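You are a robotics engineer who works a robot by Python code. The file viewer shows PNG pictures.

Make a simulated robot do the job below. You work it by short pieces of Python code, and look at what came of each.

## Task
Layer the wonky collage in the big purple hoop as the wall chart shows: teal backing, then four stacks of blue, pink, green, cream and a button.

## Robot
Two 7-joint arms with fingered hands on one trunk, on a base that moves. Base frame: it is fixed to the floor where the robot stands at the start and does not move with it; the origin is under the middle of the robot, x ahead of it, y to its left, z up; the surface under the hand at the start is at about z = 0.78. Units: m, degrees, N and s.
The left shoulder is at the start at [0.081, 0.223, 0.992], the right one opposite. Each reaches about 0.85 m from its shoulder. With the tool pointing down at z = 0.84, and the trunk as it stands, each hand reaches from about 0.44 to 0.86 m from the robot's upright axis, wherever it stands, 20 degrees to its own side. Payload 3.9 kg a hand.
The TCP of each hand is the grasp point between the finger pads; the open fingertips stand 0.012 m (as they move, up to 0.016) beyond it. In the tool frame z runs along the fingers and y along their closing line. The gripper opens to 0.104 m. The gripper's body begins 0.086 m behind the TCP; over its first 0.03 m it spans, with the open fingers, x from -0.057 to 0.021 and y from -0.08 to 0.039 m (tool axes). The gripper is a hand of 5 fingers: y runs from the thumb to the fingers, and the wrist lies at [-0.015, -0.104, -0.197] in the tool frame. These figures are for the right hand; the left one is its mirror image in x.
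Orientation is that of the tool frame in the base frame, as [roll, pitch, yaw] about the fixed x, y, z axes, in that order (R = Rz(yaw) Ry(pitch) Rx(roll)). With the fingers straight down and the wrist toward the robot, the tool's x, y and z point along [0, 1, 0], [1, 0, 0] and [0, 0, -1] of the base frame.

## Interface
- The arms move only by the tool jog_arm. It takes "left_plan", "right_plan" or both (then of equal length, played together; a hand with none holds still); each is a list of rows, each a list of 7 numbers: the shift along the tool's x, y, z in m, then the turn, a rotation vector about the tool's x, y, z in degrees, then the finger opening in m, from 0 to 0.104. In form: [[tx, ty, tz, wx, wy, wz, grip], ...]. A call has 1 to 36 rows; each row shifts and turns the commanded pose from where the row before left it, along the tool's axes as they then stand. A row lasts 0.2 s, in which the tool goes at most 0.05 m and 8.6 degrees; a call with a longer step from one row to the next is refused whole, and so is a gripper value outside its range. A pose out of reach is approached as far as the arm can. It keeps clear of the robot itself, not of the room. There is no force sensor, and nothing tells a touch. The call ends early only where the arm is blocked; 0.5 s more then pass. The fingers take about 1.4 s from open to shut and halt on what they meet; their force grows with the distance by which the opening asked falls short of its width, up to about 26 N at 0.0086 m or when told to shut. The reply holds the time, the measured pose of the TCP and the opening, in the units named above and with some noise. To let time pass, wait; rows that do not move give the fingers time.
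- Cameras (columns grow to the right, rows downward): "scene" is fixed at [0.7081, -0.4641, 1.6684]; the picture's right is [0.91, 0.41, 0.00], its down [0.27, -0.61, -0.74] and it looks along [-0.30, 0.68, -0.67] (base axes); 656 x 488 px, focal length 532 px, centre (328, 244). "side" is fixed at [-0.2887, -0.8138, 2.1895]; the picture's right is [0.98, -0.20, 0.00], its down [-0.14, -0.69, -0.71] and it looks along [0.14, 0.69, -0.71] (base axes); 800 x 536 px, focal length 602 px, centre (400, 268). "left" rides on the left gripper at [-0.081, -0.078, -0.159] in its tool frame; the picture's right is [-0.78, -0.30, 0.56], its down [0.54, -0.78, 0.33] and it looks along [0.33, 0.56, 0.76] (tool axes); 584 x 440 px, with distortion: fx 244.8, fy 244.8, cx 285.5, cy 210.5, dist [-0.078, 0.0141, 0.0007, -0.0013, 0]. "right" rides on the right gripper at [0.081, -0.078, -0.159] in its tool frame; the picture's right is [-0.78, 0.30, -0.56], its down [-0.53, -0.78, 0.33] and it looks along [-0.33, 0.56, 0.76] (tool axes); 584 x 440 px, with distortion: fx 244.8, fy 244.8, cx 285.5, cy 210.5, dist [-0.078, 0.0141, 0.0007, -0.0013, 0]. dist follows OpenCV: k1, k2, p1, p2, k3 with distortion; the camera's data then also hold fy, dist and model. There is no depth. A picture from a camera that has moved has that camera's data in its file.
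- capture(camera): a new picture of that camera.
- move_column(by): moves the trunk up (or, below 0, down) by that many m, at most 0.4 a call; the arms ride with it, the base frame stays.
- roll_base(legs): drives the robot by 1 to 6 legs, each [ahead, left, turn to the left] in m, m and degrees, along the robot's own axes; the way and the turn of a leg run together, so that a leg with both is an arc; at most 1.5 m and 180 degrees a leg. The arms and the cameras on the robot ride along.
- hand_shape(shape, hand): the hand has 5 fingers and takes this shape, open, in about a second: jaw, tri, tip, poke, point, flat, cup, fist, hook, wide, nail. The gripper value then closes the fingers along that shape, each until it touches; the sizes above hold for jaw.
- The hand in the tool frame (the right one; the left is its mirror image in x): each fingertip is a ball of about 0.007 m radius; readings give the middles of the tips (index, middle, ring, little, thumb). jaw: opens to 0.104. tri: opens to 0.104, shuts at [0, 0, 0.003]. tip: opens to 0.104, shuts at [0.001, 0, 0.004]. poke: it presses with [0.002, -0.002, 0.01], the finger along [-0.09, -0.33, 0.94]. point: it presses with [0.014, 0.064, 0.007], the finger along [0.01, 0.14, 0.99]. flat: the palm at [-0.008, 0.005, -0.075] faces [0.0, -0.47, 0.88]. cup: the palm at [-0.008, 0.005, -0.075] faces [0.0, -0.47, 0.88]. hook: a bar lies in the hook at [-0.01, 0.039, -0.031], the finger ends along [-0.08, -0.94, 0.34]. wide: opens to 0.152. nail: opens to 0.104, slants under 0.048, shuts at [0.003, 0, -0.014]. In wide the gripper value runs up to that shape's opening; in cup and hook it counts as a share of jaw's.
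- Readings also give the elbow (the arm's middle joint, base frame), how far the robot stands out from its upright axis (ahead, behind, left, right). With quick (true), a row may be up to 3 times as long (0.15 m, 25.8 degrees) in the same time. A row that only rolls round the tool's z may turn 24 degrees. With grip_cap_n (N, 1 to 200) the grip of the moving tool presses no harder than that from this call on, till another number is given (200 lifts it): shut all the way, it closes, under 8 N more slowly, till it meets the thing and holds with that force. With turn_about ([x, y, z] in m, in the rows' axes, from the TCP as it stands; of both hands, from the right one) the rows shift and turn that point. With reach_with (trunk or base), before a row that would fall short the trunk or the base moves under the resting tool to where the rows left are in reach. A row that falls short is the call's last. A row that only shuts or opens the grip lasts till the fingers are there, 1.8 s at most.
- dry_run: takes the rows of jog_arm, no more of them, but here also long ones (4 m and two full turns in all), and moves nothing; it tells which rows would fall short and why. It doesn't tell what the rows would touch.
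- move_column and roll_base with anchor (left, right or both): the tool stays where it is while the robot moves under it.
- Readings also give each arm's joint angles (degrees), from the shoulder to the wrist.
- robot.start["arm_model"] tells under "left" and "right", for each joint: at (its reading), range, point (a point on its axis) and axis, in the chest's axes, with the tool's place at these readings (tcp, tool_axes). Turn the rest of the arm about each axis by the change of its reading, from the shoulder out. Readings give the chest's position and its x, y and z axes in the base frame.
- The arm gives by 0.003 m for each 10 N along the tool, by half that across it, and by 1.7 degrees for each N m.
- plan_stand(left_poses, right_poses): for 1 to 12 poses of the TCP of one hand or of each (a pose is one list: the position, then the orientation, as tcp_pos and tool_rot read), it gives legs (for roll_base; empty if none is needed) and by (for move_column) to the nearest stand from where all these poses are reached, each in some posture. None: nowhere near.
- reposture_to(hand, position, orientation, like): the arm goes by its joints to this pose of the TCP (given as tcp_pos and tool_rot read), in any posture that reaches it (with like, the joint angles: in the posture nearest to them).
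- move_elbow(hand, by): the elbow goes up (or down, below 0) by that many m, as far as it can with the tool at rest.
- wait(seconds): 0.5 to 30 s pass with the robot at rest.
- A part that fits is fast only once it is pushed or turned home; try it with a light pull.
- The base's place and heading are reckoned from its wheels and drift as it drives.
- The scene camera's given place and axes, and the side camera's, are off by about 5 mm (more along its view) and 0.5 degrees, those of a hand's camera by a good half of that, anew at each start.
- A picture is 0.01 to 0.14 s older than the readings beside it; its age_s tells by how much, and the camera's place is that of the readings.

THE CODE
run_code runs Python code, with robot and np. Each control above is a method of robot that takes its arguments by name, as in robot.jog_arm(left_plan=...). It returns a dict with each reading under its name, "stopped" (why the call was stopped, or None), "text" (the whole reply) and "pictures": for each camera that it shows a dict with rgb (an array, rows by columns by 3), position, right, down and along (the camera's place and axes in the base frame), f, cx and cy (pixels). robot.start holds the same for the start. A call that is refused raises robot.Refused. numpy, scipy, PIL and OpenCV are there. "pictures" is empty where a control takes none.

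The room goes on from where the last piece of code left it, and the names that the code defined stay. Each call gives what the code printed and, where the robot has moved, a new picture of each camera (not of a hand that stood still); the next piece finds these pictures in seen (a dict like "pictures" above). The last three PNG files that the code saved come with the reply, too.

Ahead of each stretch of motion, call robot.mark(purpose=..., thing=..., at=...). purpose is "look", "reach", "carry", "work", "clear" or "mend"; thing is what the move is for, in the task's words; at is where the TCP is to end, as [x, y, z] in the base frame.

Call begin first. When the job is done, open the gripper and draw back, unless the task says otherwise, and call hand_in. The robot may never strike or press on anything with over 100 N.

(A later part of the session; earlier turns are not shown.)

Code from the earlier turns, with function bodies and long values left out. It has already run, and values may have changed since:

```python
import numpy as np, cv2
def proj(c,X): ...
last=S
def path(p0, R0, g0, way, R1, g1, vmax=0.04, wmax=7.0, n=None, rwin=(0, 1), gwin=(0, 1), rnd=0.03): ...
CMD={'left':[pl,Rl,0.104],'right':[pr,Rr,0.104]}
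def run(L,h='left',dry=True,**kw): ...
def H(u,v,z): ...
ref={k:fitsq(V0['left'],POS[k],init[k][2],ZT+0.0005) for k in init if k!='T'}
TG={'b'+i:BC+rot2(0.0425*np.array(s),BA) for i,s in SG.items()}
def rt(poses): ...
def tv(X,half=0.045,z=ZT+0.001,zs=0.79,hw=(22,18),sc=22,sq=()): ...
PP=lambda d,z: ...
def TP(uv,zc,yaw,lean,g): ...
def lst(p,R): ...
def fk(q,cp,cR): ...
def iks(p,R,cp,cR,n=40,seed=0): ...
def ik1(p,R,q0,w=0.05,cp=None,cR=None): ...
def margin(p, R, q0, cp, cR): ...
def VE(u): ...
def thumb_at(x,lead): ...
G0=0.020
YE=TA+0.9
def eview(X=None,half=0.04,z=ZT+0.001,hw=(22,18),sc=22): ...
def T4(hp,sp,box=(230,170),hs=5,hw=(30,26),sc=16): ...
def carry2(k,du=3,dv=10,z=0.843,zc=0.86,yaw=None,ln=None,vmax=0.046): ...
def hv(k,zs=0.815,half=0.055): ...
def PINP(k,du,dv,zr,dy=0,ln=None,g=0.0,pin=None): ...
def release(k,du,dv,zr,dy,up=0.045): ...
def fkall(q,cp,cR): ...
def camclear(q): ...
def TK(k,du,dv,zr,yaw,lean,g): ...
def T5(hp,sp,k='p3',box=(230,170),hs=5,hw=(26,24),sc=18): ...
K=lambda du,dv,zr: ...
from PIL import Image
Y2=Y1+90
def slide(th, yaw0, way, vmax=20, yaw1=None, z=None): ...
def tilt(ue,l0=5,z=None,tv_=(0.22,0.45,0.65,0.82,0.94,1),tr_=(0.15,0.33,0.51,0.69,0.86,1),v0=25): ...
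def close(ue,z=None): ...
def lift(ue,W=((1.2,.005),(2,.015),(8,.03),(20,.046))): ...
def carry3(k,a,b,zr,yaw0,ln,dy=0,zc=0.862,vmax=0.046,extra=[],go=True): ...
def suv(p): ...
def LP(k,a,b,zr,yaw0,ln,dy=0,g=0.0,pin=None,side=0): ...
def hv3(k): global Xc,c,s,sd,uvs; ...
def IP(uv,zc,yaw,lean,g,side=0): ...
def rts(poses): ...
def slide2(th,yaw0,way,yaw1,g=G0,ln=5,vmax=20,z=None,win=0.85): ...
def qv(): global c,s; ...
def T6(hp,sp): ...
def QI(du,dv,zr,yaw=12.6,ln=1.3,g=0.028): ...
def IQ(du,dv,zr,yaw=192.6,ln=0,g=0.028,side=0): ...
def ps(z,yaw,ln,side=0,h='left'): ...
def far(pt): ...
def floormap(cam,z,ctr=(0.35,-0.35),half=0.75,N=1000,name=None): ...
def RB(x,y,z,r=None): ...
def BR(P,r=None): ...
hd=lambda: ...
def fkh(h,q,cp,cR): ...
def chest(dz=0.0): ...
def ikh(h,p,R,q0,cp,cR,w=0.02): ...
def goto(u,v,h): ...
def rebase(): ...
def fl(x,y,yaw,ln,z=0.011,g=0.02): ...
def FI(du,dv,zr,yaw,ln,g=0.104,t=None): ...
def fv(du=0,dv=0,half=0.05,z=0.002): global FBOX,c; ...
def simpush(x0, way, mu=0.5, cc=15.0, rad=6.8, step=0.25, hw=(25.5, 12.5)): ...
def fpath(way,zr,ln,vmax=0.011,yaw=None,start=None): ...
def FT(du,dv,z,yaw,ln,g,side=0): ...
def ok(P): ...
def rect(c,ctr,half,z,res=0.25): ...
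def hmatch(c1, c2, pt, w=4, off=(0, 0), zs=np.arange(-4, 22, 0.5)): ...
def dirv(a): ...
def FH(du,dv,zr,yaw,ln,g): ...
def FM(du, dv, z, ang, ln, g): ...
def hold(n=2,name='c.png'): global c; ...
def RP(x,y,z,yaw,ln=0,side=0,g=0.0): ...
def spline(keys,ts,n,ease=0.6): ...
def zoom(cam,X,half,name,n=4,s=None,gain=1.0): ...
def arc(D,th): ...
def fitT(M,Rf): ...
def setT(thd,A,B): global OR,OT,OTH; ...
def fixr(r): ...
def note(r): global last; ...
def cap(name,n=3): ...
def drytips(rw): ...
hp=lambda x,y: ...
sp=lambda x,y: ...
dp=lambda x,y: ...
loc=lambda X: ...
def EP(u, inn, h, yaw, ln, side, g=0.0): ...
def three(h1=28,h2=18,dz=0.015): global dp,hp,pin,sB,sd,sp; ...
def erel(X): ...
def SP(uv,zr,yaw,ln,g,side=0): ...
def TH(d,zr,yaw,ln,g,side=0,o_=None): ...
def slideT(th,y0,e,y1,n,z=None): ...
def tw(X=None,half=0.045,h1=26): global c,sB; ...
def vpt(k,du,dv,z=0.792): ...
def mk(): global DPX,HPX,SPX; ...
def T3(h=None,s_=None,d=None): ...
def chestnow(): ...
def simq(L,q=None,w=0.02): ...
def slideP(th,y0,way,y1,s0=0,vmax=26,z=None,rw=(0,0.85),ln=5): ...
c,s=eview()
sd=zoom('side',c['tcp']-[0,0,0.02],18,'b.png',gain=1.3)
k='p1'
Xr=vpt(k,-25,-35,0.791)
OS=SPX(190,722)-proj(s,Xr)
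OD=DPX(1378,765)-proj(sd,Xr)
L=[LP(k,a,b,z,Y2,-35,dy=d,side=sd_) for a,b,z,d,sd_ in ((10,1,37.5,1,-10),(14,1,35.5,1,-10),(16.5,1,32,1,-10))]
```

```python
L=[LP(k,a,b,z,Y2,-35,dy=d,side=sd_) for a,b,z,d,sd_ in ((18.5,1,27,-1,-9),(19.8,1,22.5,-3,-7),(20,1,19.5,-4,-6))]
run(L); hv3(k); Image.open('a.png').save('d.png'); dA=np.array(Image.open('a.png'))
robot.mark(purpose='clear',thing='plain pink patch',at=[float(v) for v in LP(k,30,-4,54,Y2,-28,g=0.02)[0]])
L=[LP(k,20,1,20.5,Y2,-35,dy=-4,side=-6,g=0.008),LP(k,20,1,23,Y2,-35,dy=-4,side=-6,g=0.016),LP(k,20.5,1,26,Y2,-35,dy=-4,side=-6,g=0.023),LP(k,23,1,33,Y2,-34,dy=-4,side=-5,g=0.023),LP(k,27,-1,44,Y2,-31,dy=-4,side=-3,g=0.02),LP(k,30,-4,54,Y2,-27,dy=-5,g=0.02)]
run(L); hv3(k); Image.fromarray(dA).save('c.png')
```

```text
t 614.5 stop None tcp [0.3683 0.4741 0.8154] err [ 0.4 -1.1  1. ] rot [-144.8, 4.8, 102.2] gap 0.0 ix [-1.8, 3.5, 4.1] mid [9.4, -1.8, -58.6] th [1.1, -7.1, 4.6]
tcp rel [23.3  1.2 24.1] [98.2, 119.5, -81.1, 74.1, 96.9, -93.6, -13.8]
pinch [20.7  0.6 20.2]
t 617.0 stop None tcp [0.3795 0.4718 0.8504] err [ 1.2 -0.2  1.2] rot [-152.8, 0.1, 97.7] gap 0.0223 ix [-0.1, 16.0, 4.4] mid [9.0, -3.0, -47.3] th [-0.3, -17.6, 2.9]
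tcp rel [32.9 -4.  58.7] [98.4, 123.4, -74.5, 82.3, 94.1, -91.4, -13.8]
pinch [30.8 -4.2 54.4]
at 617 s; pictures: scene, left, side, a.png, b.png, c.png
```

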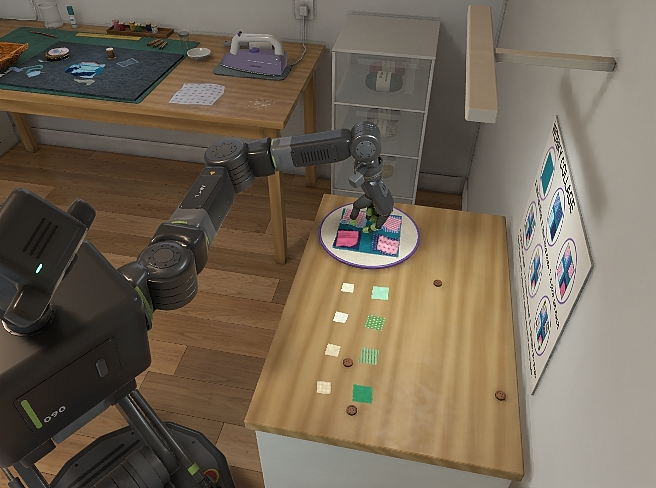

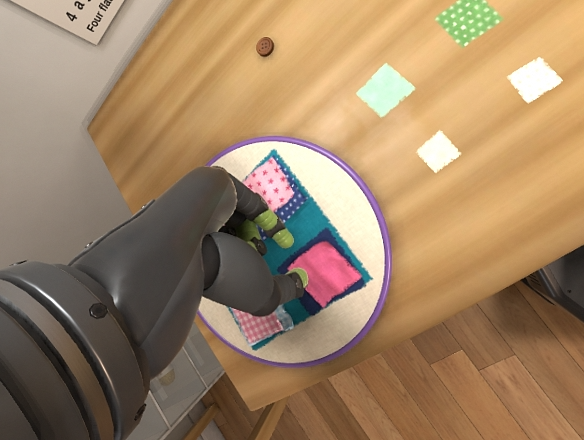

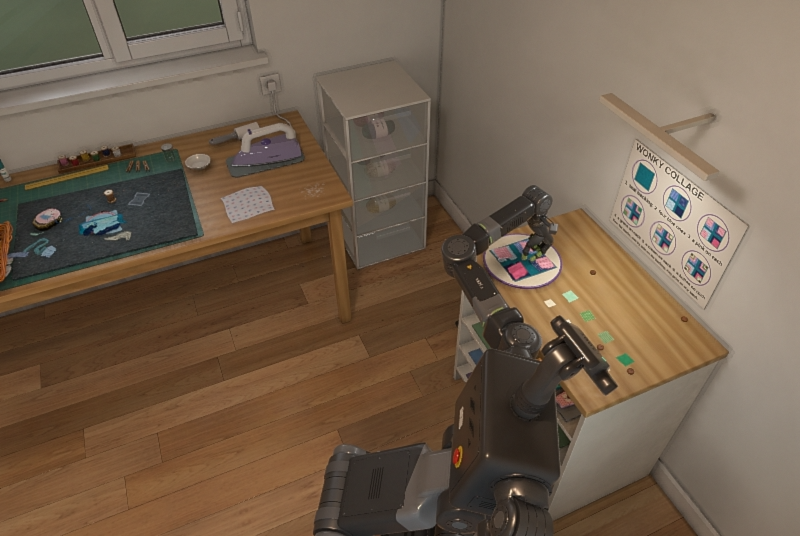

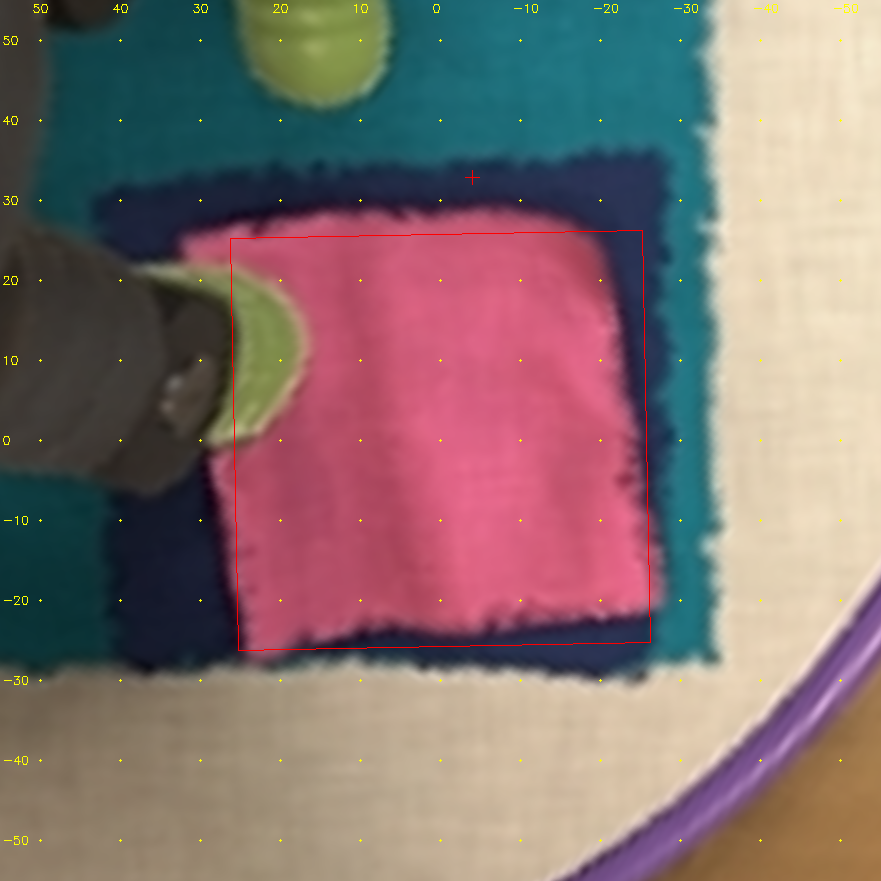

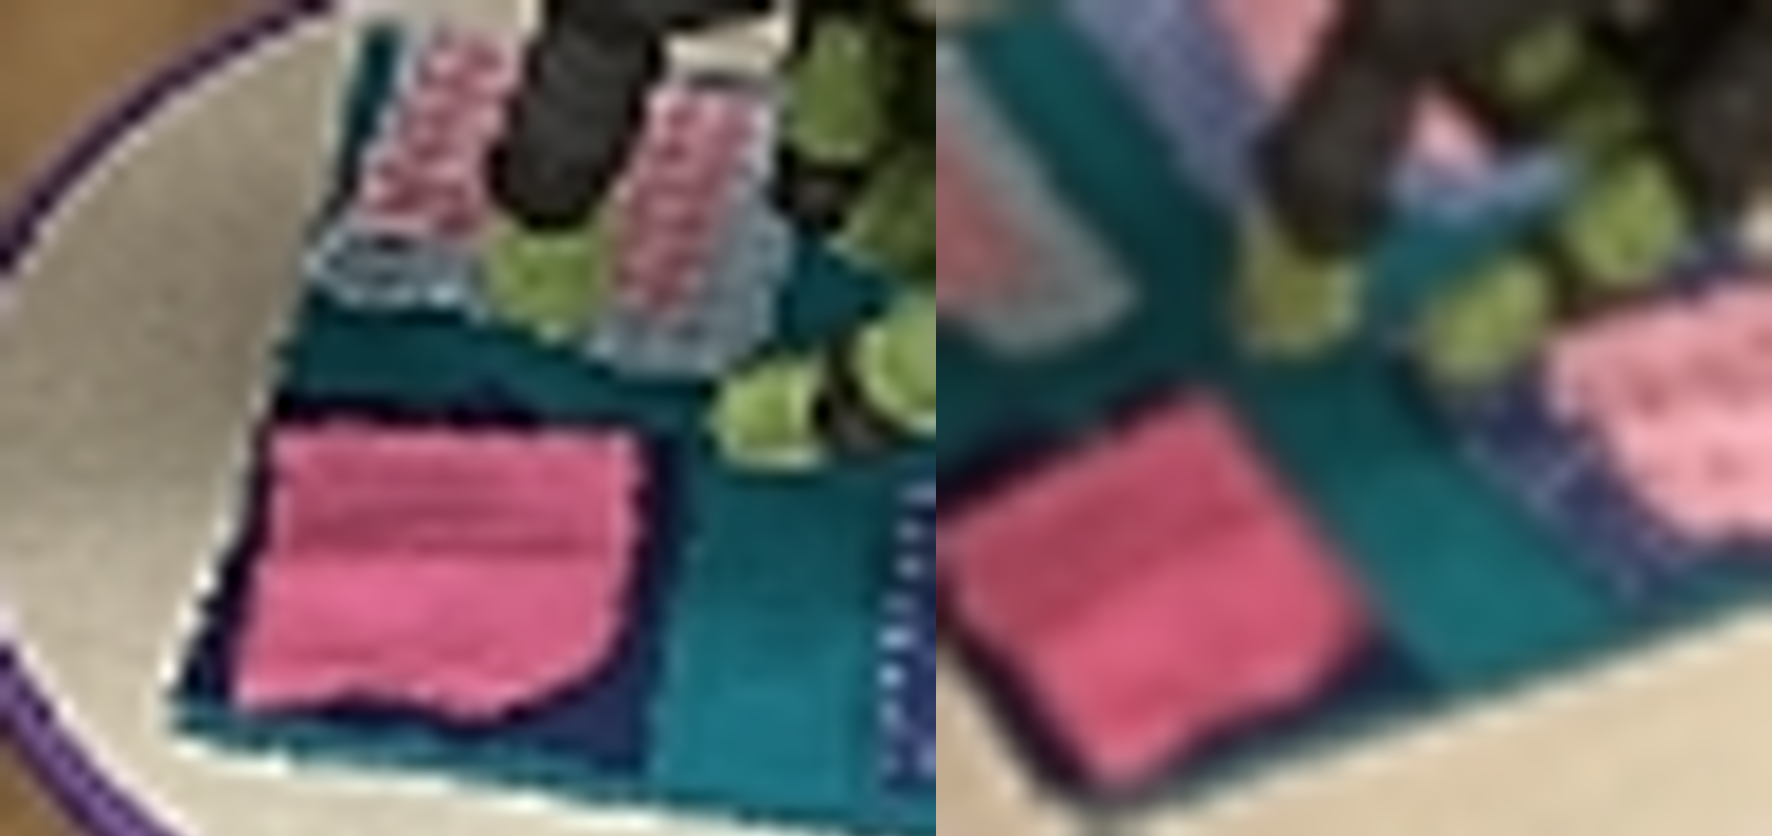

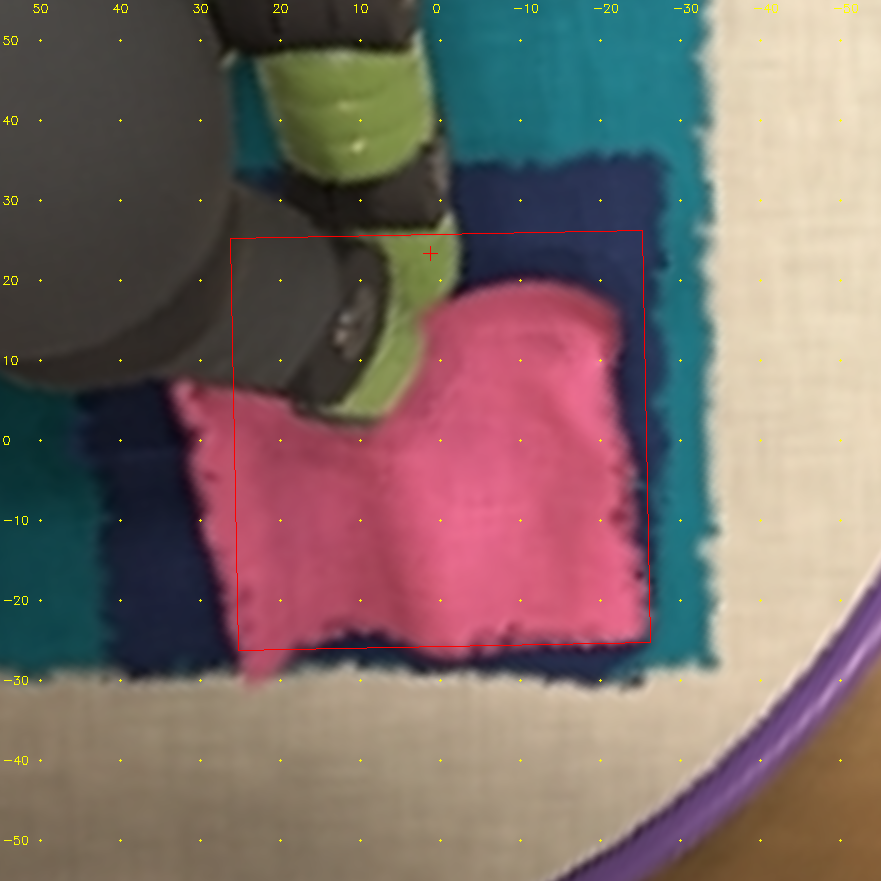

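```python
TG.update(g1=np.array([-0.0525,-0.0475]),g2=np.array([-0.052,0.054]),g3=np.array([0.054,0.052]),g4=np.array([0.0555,-0.0495]))
def plan_fetch(nm,way,ue,far=True,lead=0.019,zc=0.845,rw=(0.05,0.92),vmax=26):
    x=np.array(ref[nm],float); x[2]+=90 if far else 0; th=thumb_at(x,lead); p0,R0,g0=CMD['left']
    e=TH((0,0),7,x[2],5,G0,o_=th); d=e[0][:2]-p0[:2]; d/=np.linalg.norm(d)
    A=path(p0,R0,g0,[np.r_[p0[:2]+0.05*d,max(zc,p0[2])],np.r_[e[0][:2]-0.025*d,0.825],e[0]],e[1],G0,vmax=0.047,rwin=(0,0.85),wmax=7.8)
    B=[TH((0,0),z,x[2],5,G0,o_=th) for z in (2.5,0.8)]
    C=slideP(th,x[2],list(way)+[(ue,VE(ue)+27)],YE,0,rw=rw,vmax=vmax)
    return A,B,C,tilt(ue,v0=27)
ue=105; A,B,C,D=plan_fetch('g4',[(98,-476)],ue); print(len(A),len(C),rt(A+B),[ (x[2],x[3]) for x in simq(A+B+C+D)][::4])
robot.mark(purpose='reach',thing='dark green patch',at=[float(v) for v in B[-1][0]])
run(A+B); XT=np.r_[ref['g4'][:2],0]; tw(half=0.05)
```

```text
13 19 OK [((105, 20), np.float64(1.014)), ((100, -38), np.float64(1.002)), ((51, -94), np.float64(0.999)), ((39, -99), np.float64(0.993)), ((37, -100), np.float64(0.992)), ((49, -95), np.float64(0.995)), ((94, -50), np.float64(0.994)), ((106, 8), np.float64(0.99)), ((101, 33), np.float64(0.987)), ((102, 30), np.float64(0.999))]
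t 620.5 stop None tcp [0.5569 0.0844 0.7941] err [ 1.4 -1.3  1.8] rot [174.7, 0.0, 107.2] gap 0.0217 ix [-0.1, 16.0, 4.4] mid [9.0, -3.0, -47.3] th [0.9, -17.6, 2.8]
ctr [  60.  -465.2] index [34.2  1.6] 3.4 thumb [ 0.7 -0.6] 1.9 cam [-65.3 -88.9] 165
at 621 s; pictures: scene, left, side, a.png, b.png
```

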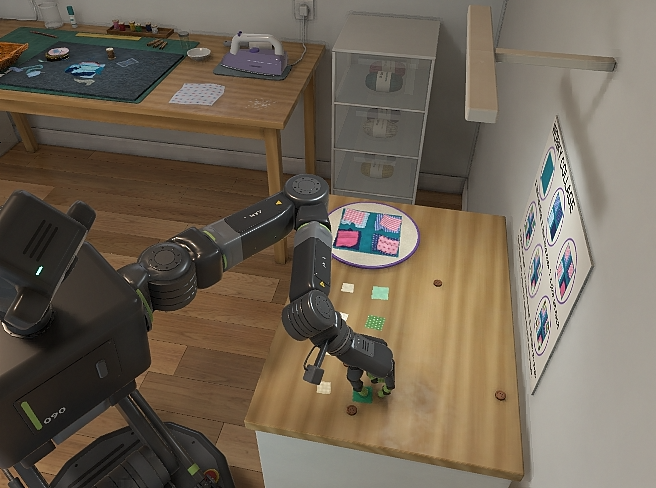

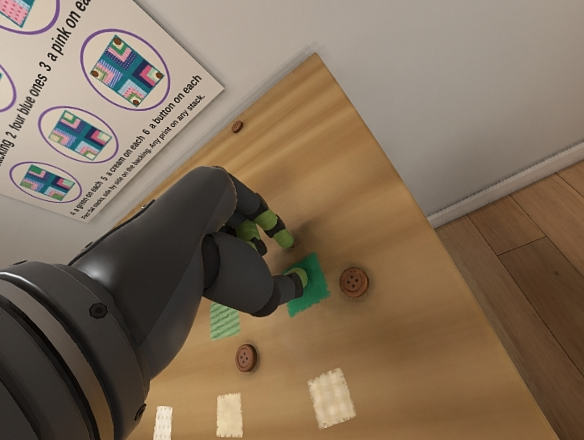

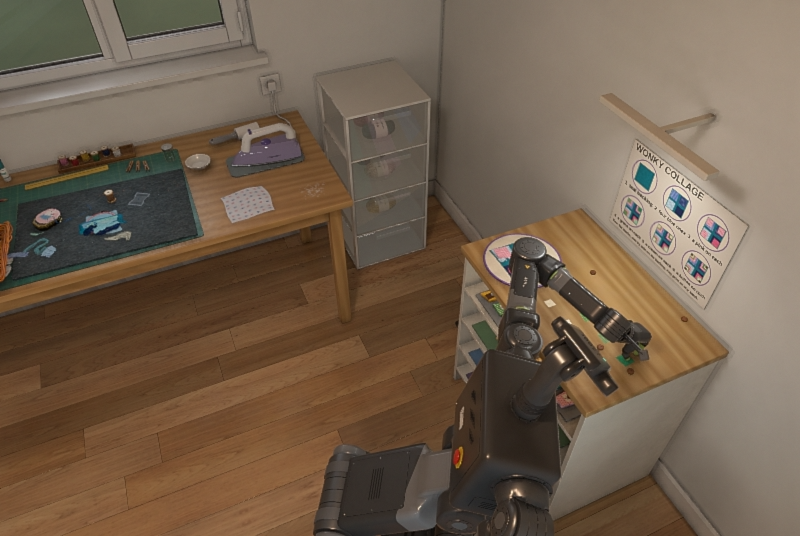

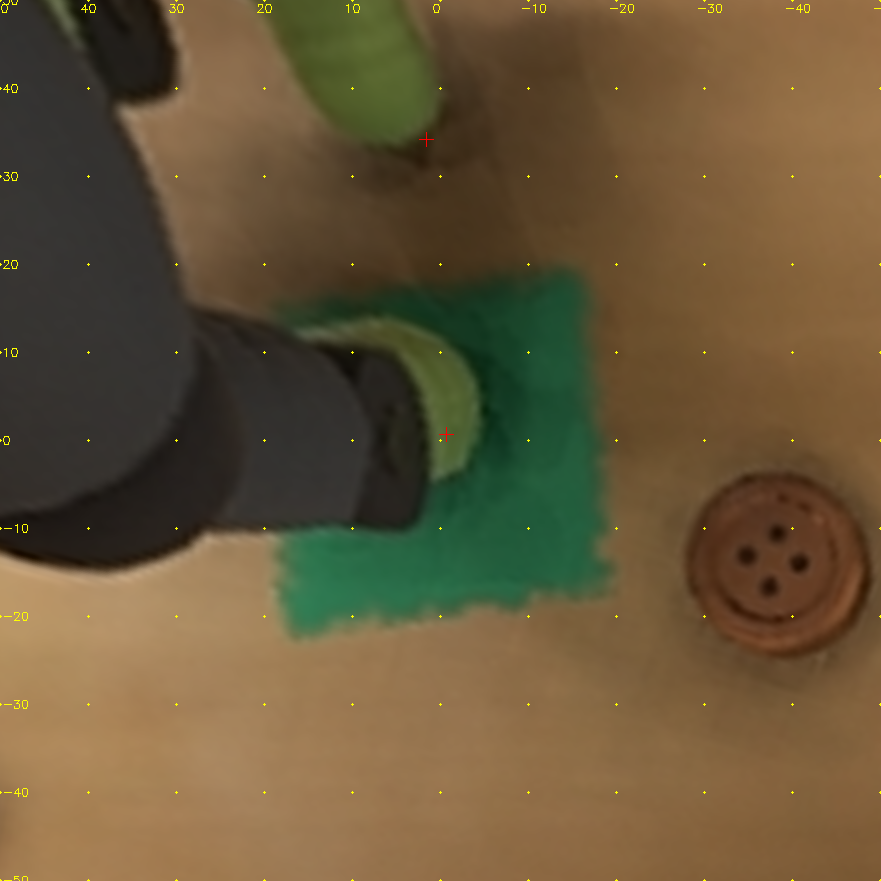

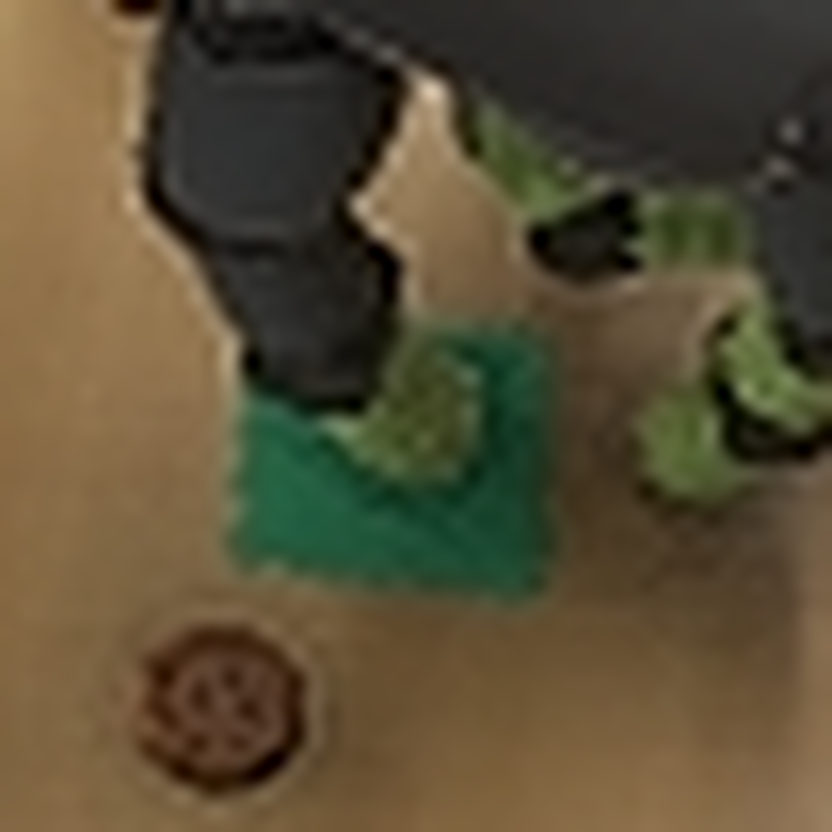

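```python
x=np.array(ref['g4'],float); x[2]+=90; th0=thumb_at(x,0.019); th=thumb_at(x,0.0225)
B=[TH((0,0),4.5,x[2],5,G0,o_=th0),TH((0,0),4.5,x[2],5,G0,o_=th),TH((0,0),0.8,x[2],5,G0,o_=th)]
C=slideP(th,x[2],[(98,-476),(ue,VE(ue)+27)],YE,0,rw=(0,1))
print(len(C),rt(B+C[::4]+D+close(ue)+lift(ue)))
robot.mark(purpose='carry',thing='dark green patch',at=[float(v) for v in D[-1][0]])
run(B+C+D); c,s=eview(half=0.035); print(last['left_joint angles'],camclear(last['left_joint angles']))
```

```text
17 OK
t 626.2 stop None tcp [ 0.6084 -0.02    0.7784] err [ 1.9 -1.   0.2] rot [-138.1, 0.1, 12.9] gap 0.0204 ix [-0.1, 16.0, 4.4] mid [9.0, -3.0, -47.3] th [0.3, -18.6, 2.7]
thumb [ 106.8 -561.6] in from edge 1.6 z 9.7 | index [ 106.8 -586.3] -14.7
[107.7, 48.8, -94.4, 89.8, 90.7, -92.8, -17.7] (101, 33)
at 627 s; pictures: scene, left, side, a.png, b.png
```

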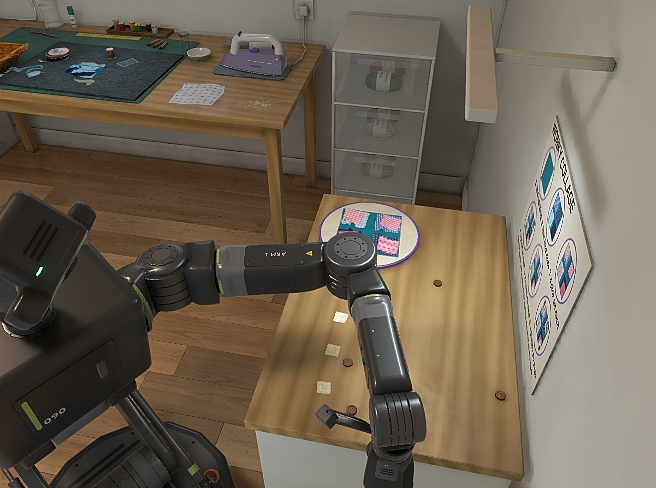

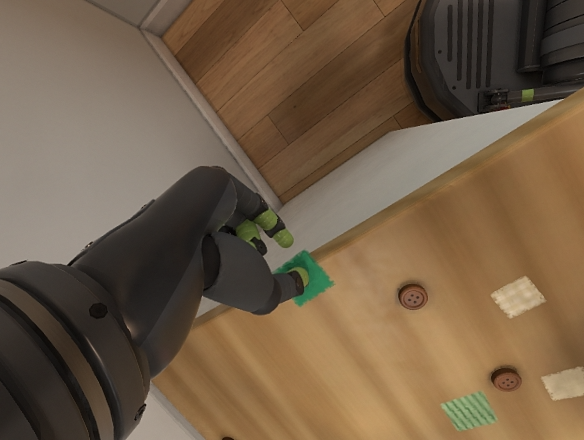

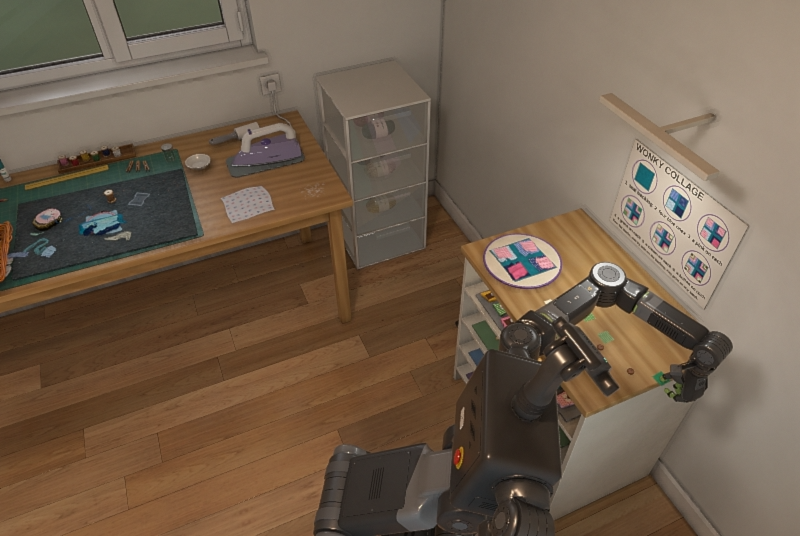

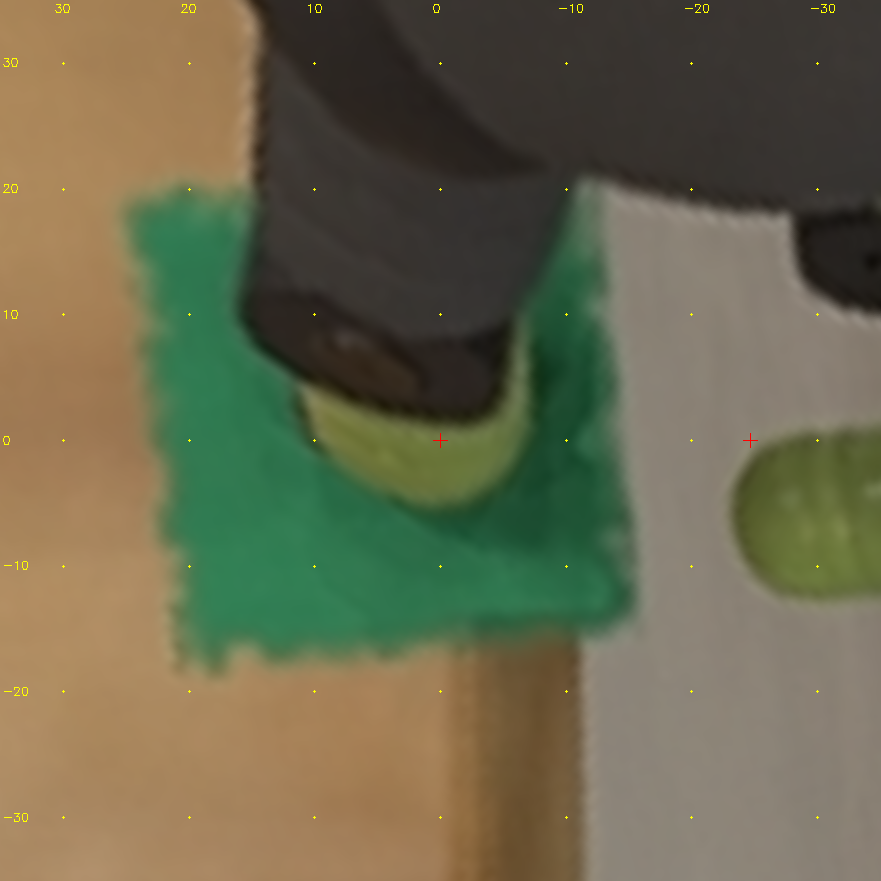

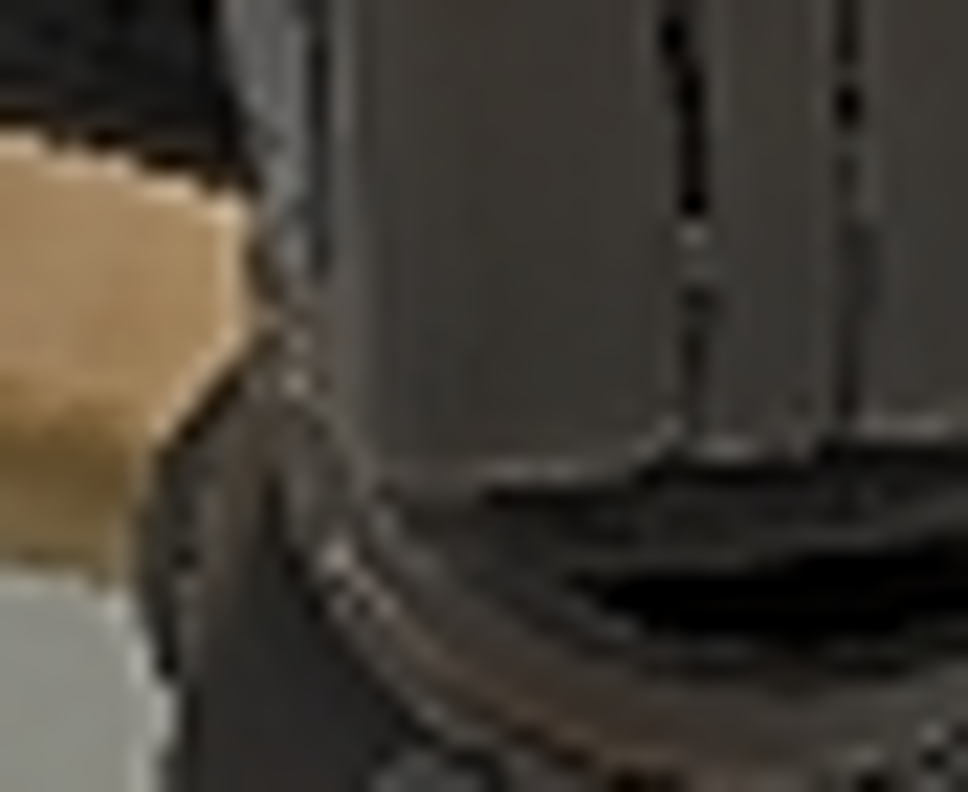

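```python
def lift2(ue): return lift(ue,W=((1.2,.005),(3,.015),(10,.028),(22,.040)))
run(close(ue)+lift2(ue),grip_cap_n=8); hold(1,'c.png'); sd=zoom('side',c['tcp']-[0,0,0.015],16,'b.png',n=2,gain=1.3)
```

```text
t 629.8 stop None tcp [0.6009 0.007  0.8235] err [ 0.1 -0.9 -1.3] rot [-137.8, 0.1, 12.8] gap 0.0001 ix [-3.5, 6.7, 4.4] mid [9.5, -3.1, -56.3] th [-0.8, -6.7, 3.9]
at 630 s; pictures: scene, left, side, c.png, b.png
```

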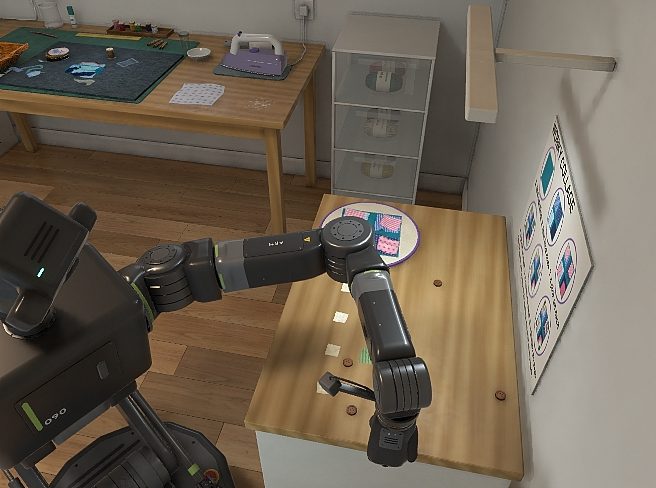

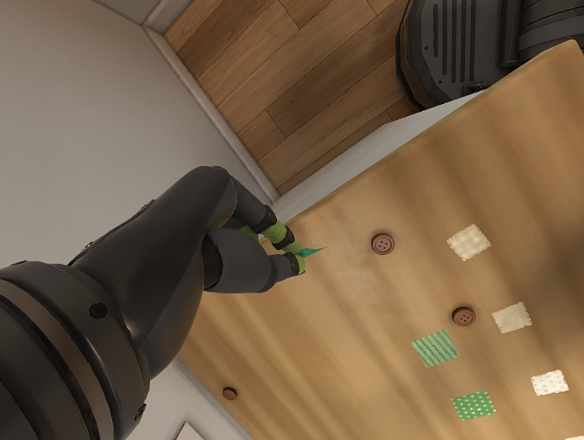

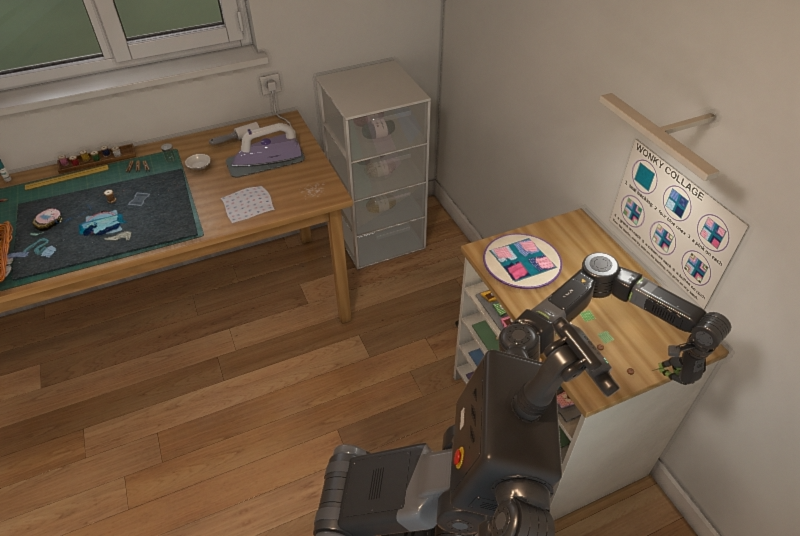

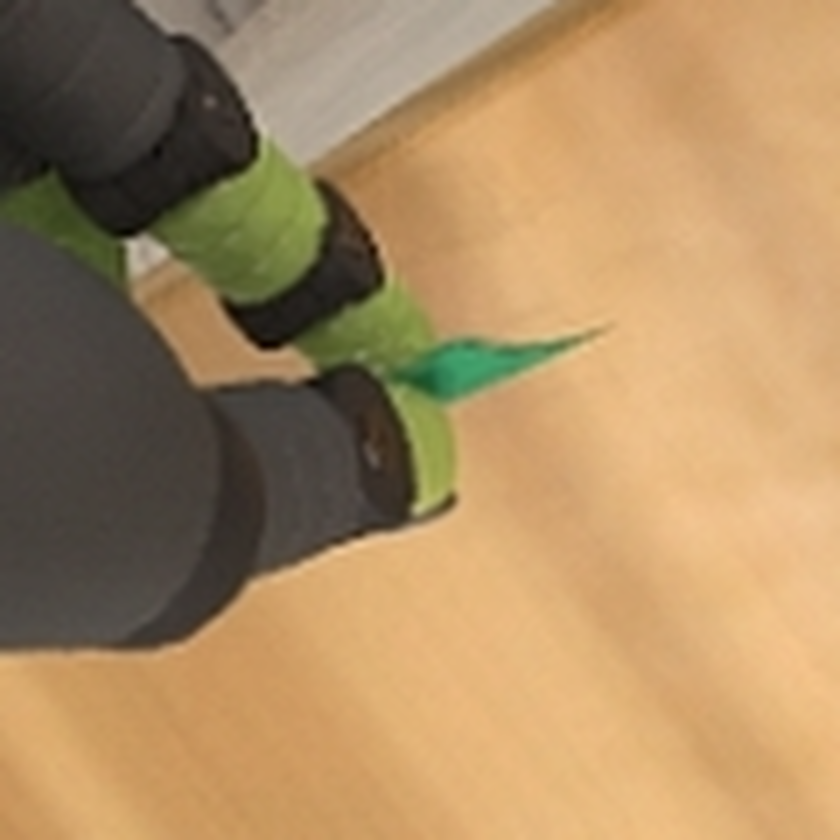

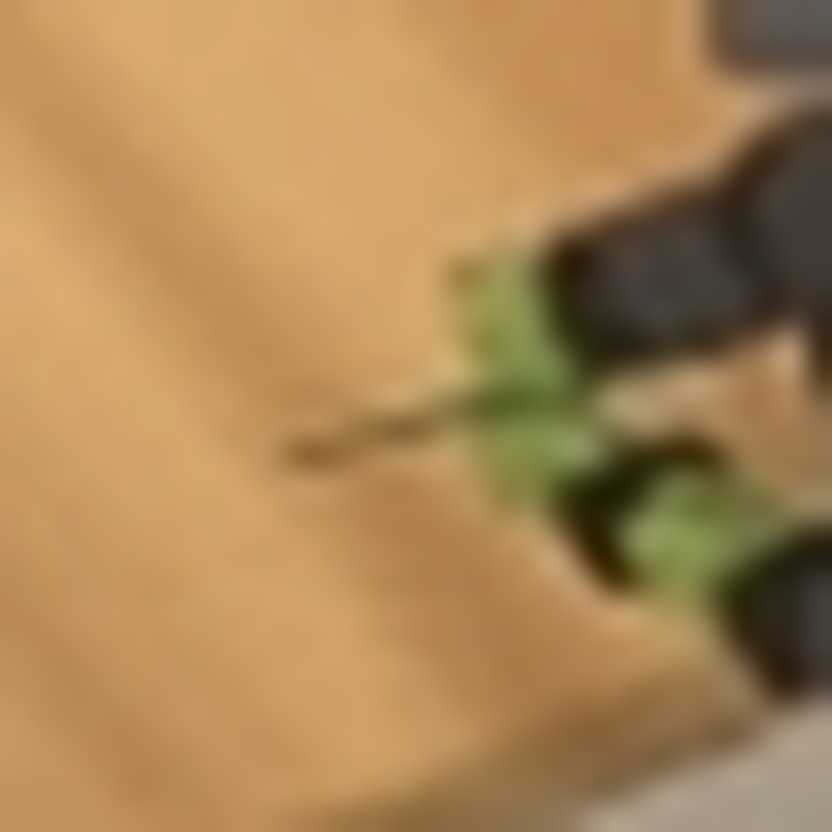

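```python
hold(3,'c.png')
tips=np.array(last['left_fingertips']); print(tips*1000)
s=zoom('scene',np.array(H(0,0,0.79)),60,'b.png',n=4,s=8)
Image.fromarray(s['rgb'].astype(np.uint8)).save('a.png')
print(OS,OD)
```

```text
[[ -3.5   6.7   4.4]
 [  9.5  -3.1 -56.3]
 [ 25.4  -5.9 -63.7]
 [ 35.9  -6.  -69. ]
 [ -0.8  -6.7   3.9]]
[-2.77118134  0.74622168] [2.50875899 1.16099579]
at 630 s; pictures: c.png, b.png, a.png
```

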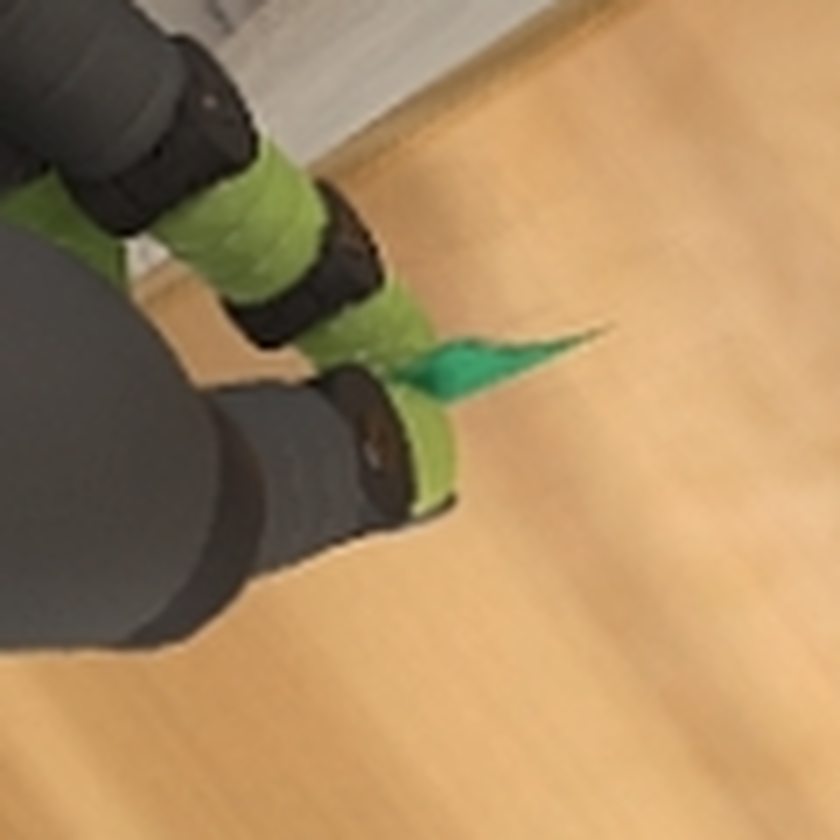

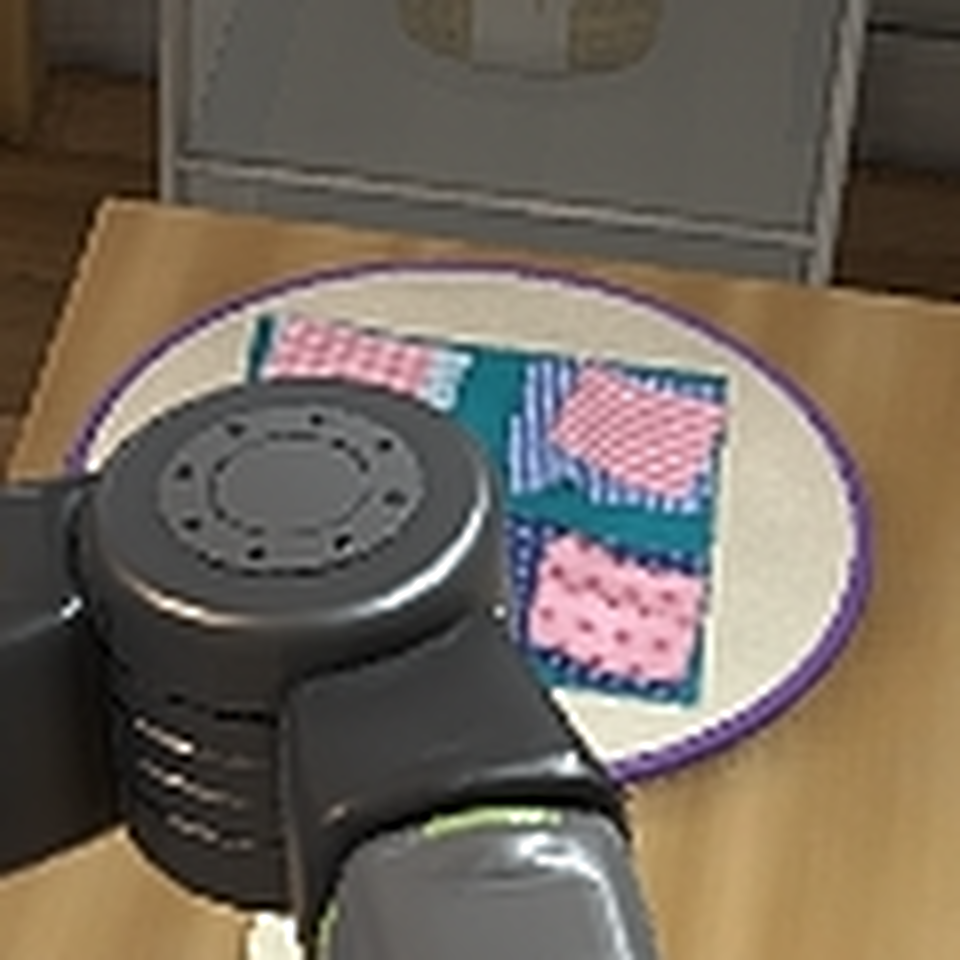

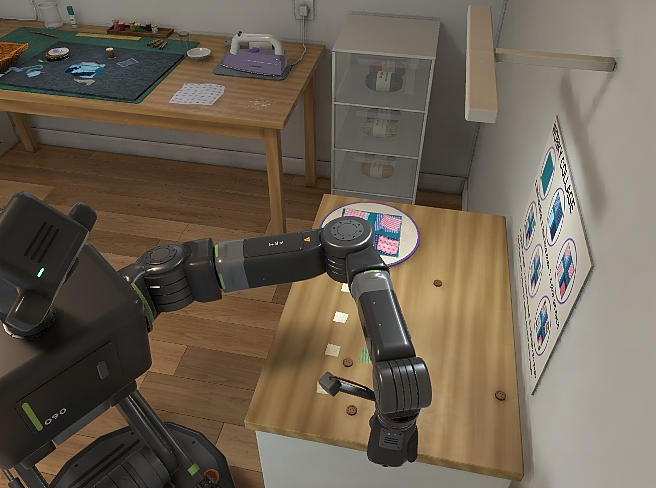

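```python
PIN=(tips[0]+tips[4])/2; k='g4'
robot.mark(purpose='carry',thing='green patch onto stack 4',at=[float(v) for v in LP(k,10,0,21,Y2,-35,3)[0]])
carry3(k,-6,0,42,Y2,-35,3)
hv3(k)
```

```text
23 OK
t 635.6 stop None tcp [0.4484 0.4863 0.8353] err [ 1.8 -1.9 -1.1] rot [-145.1, 0.0, 105.9] gap 0.0001 ix [-4.1, 5.0, 5.1] mid [8.5, -2.3, -59.4] th [-0.4, -8.1, 3.4]
tcp rel [-2.4  0.7 44.7] [119.8, 104.0, -83.7, 60.6, 76.2, -104.4, -11.1]
pinch [-4.6 -1.6 41.3]
at 636 s; pictures: scene, left, side, a.png, c.png, b.png
```

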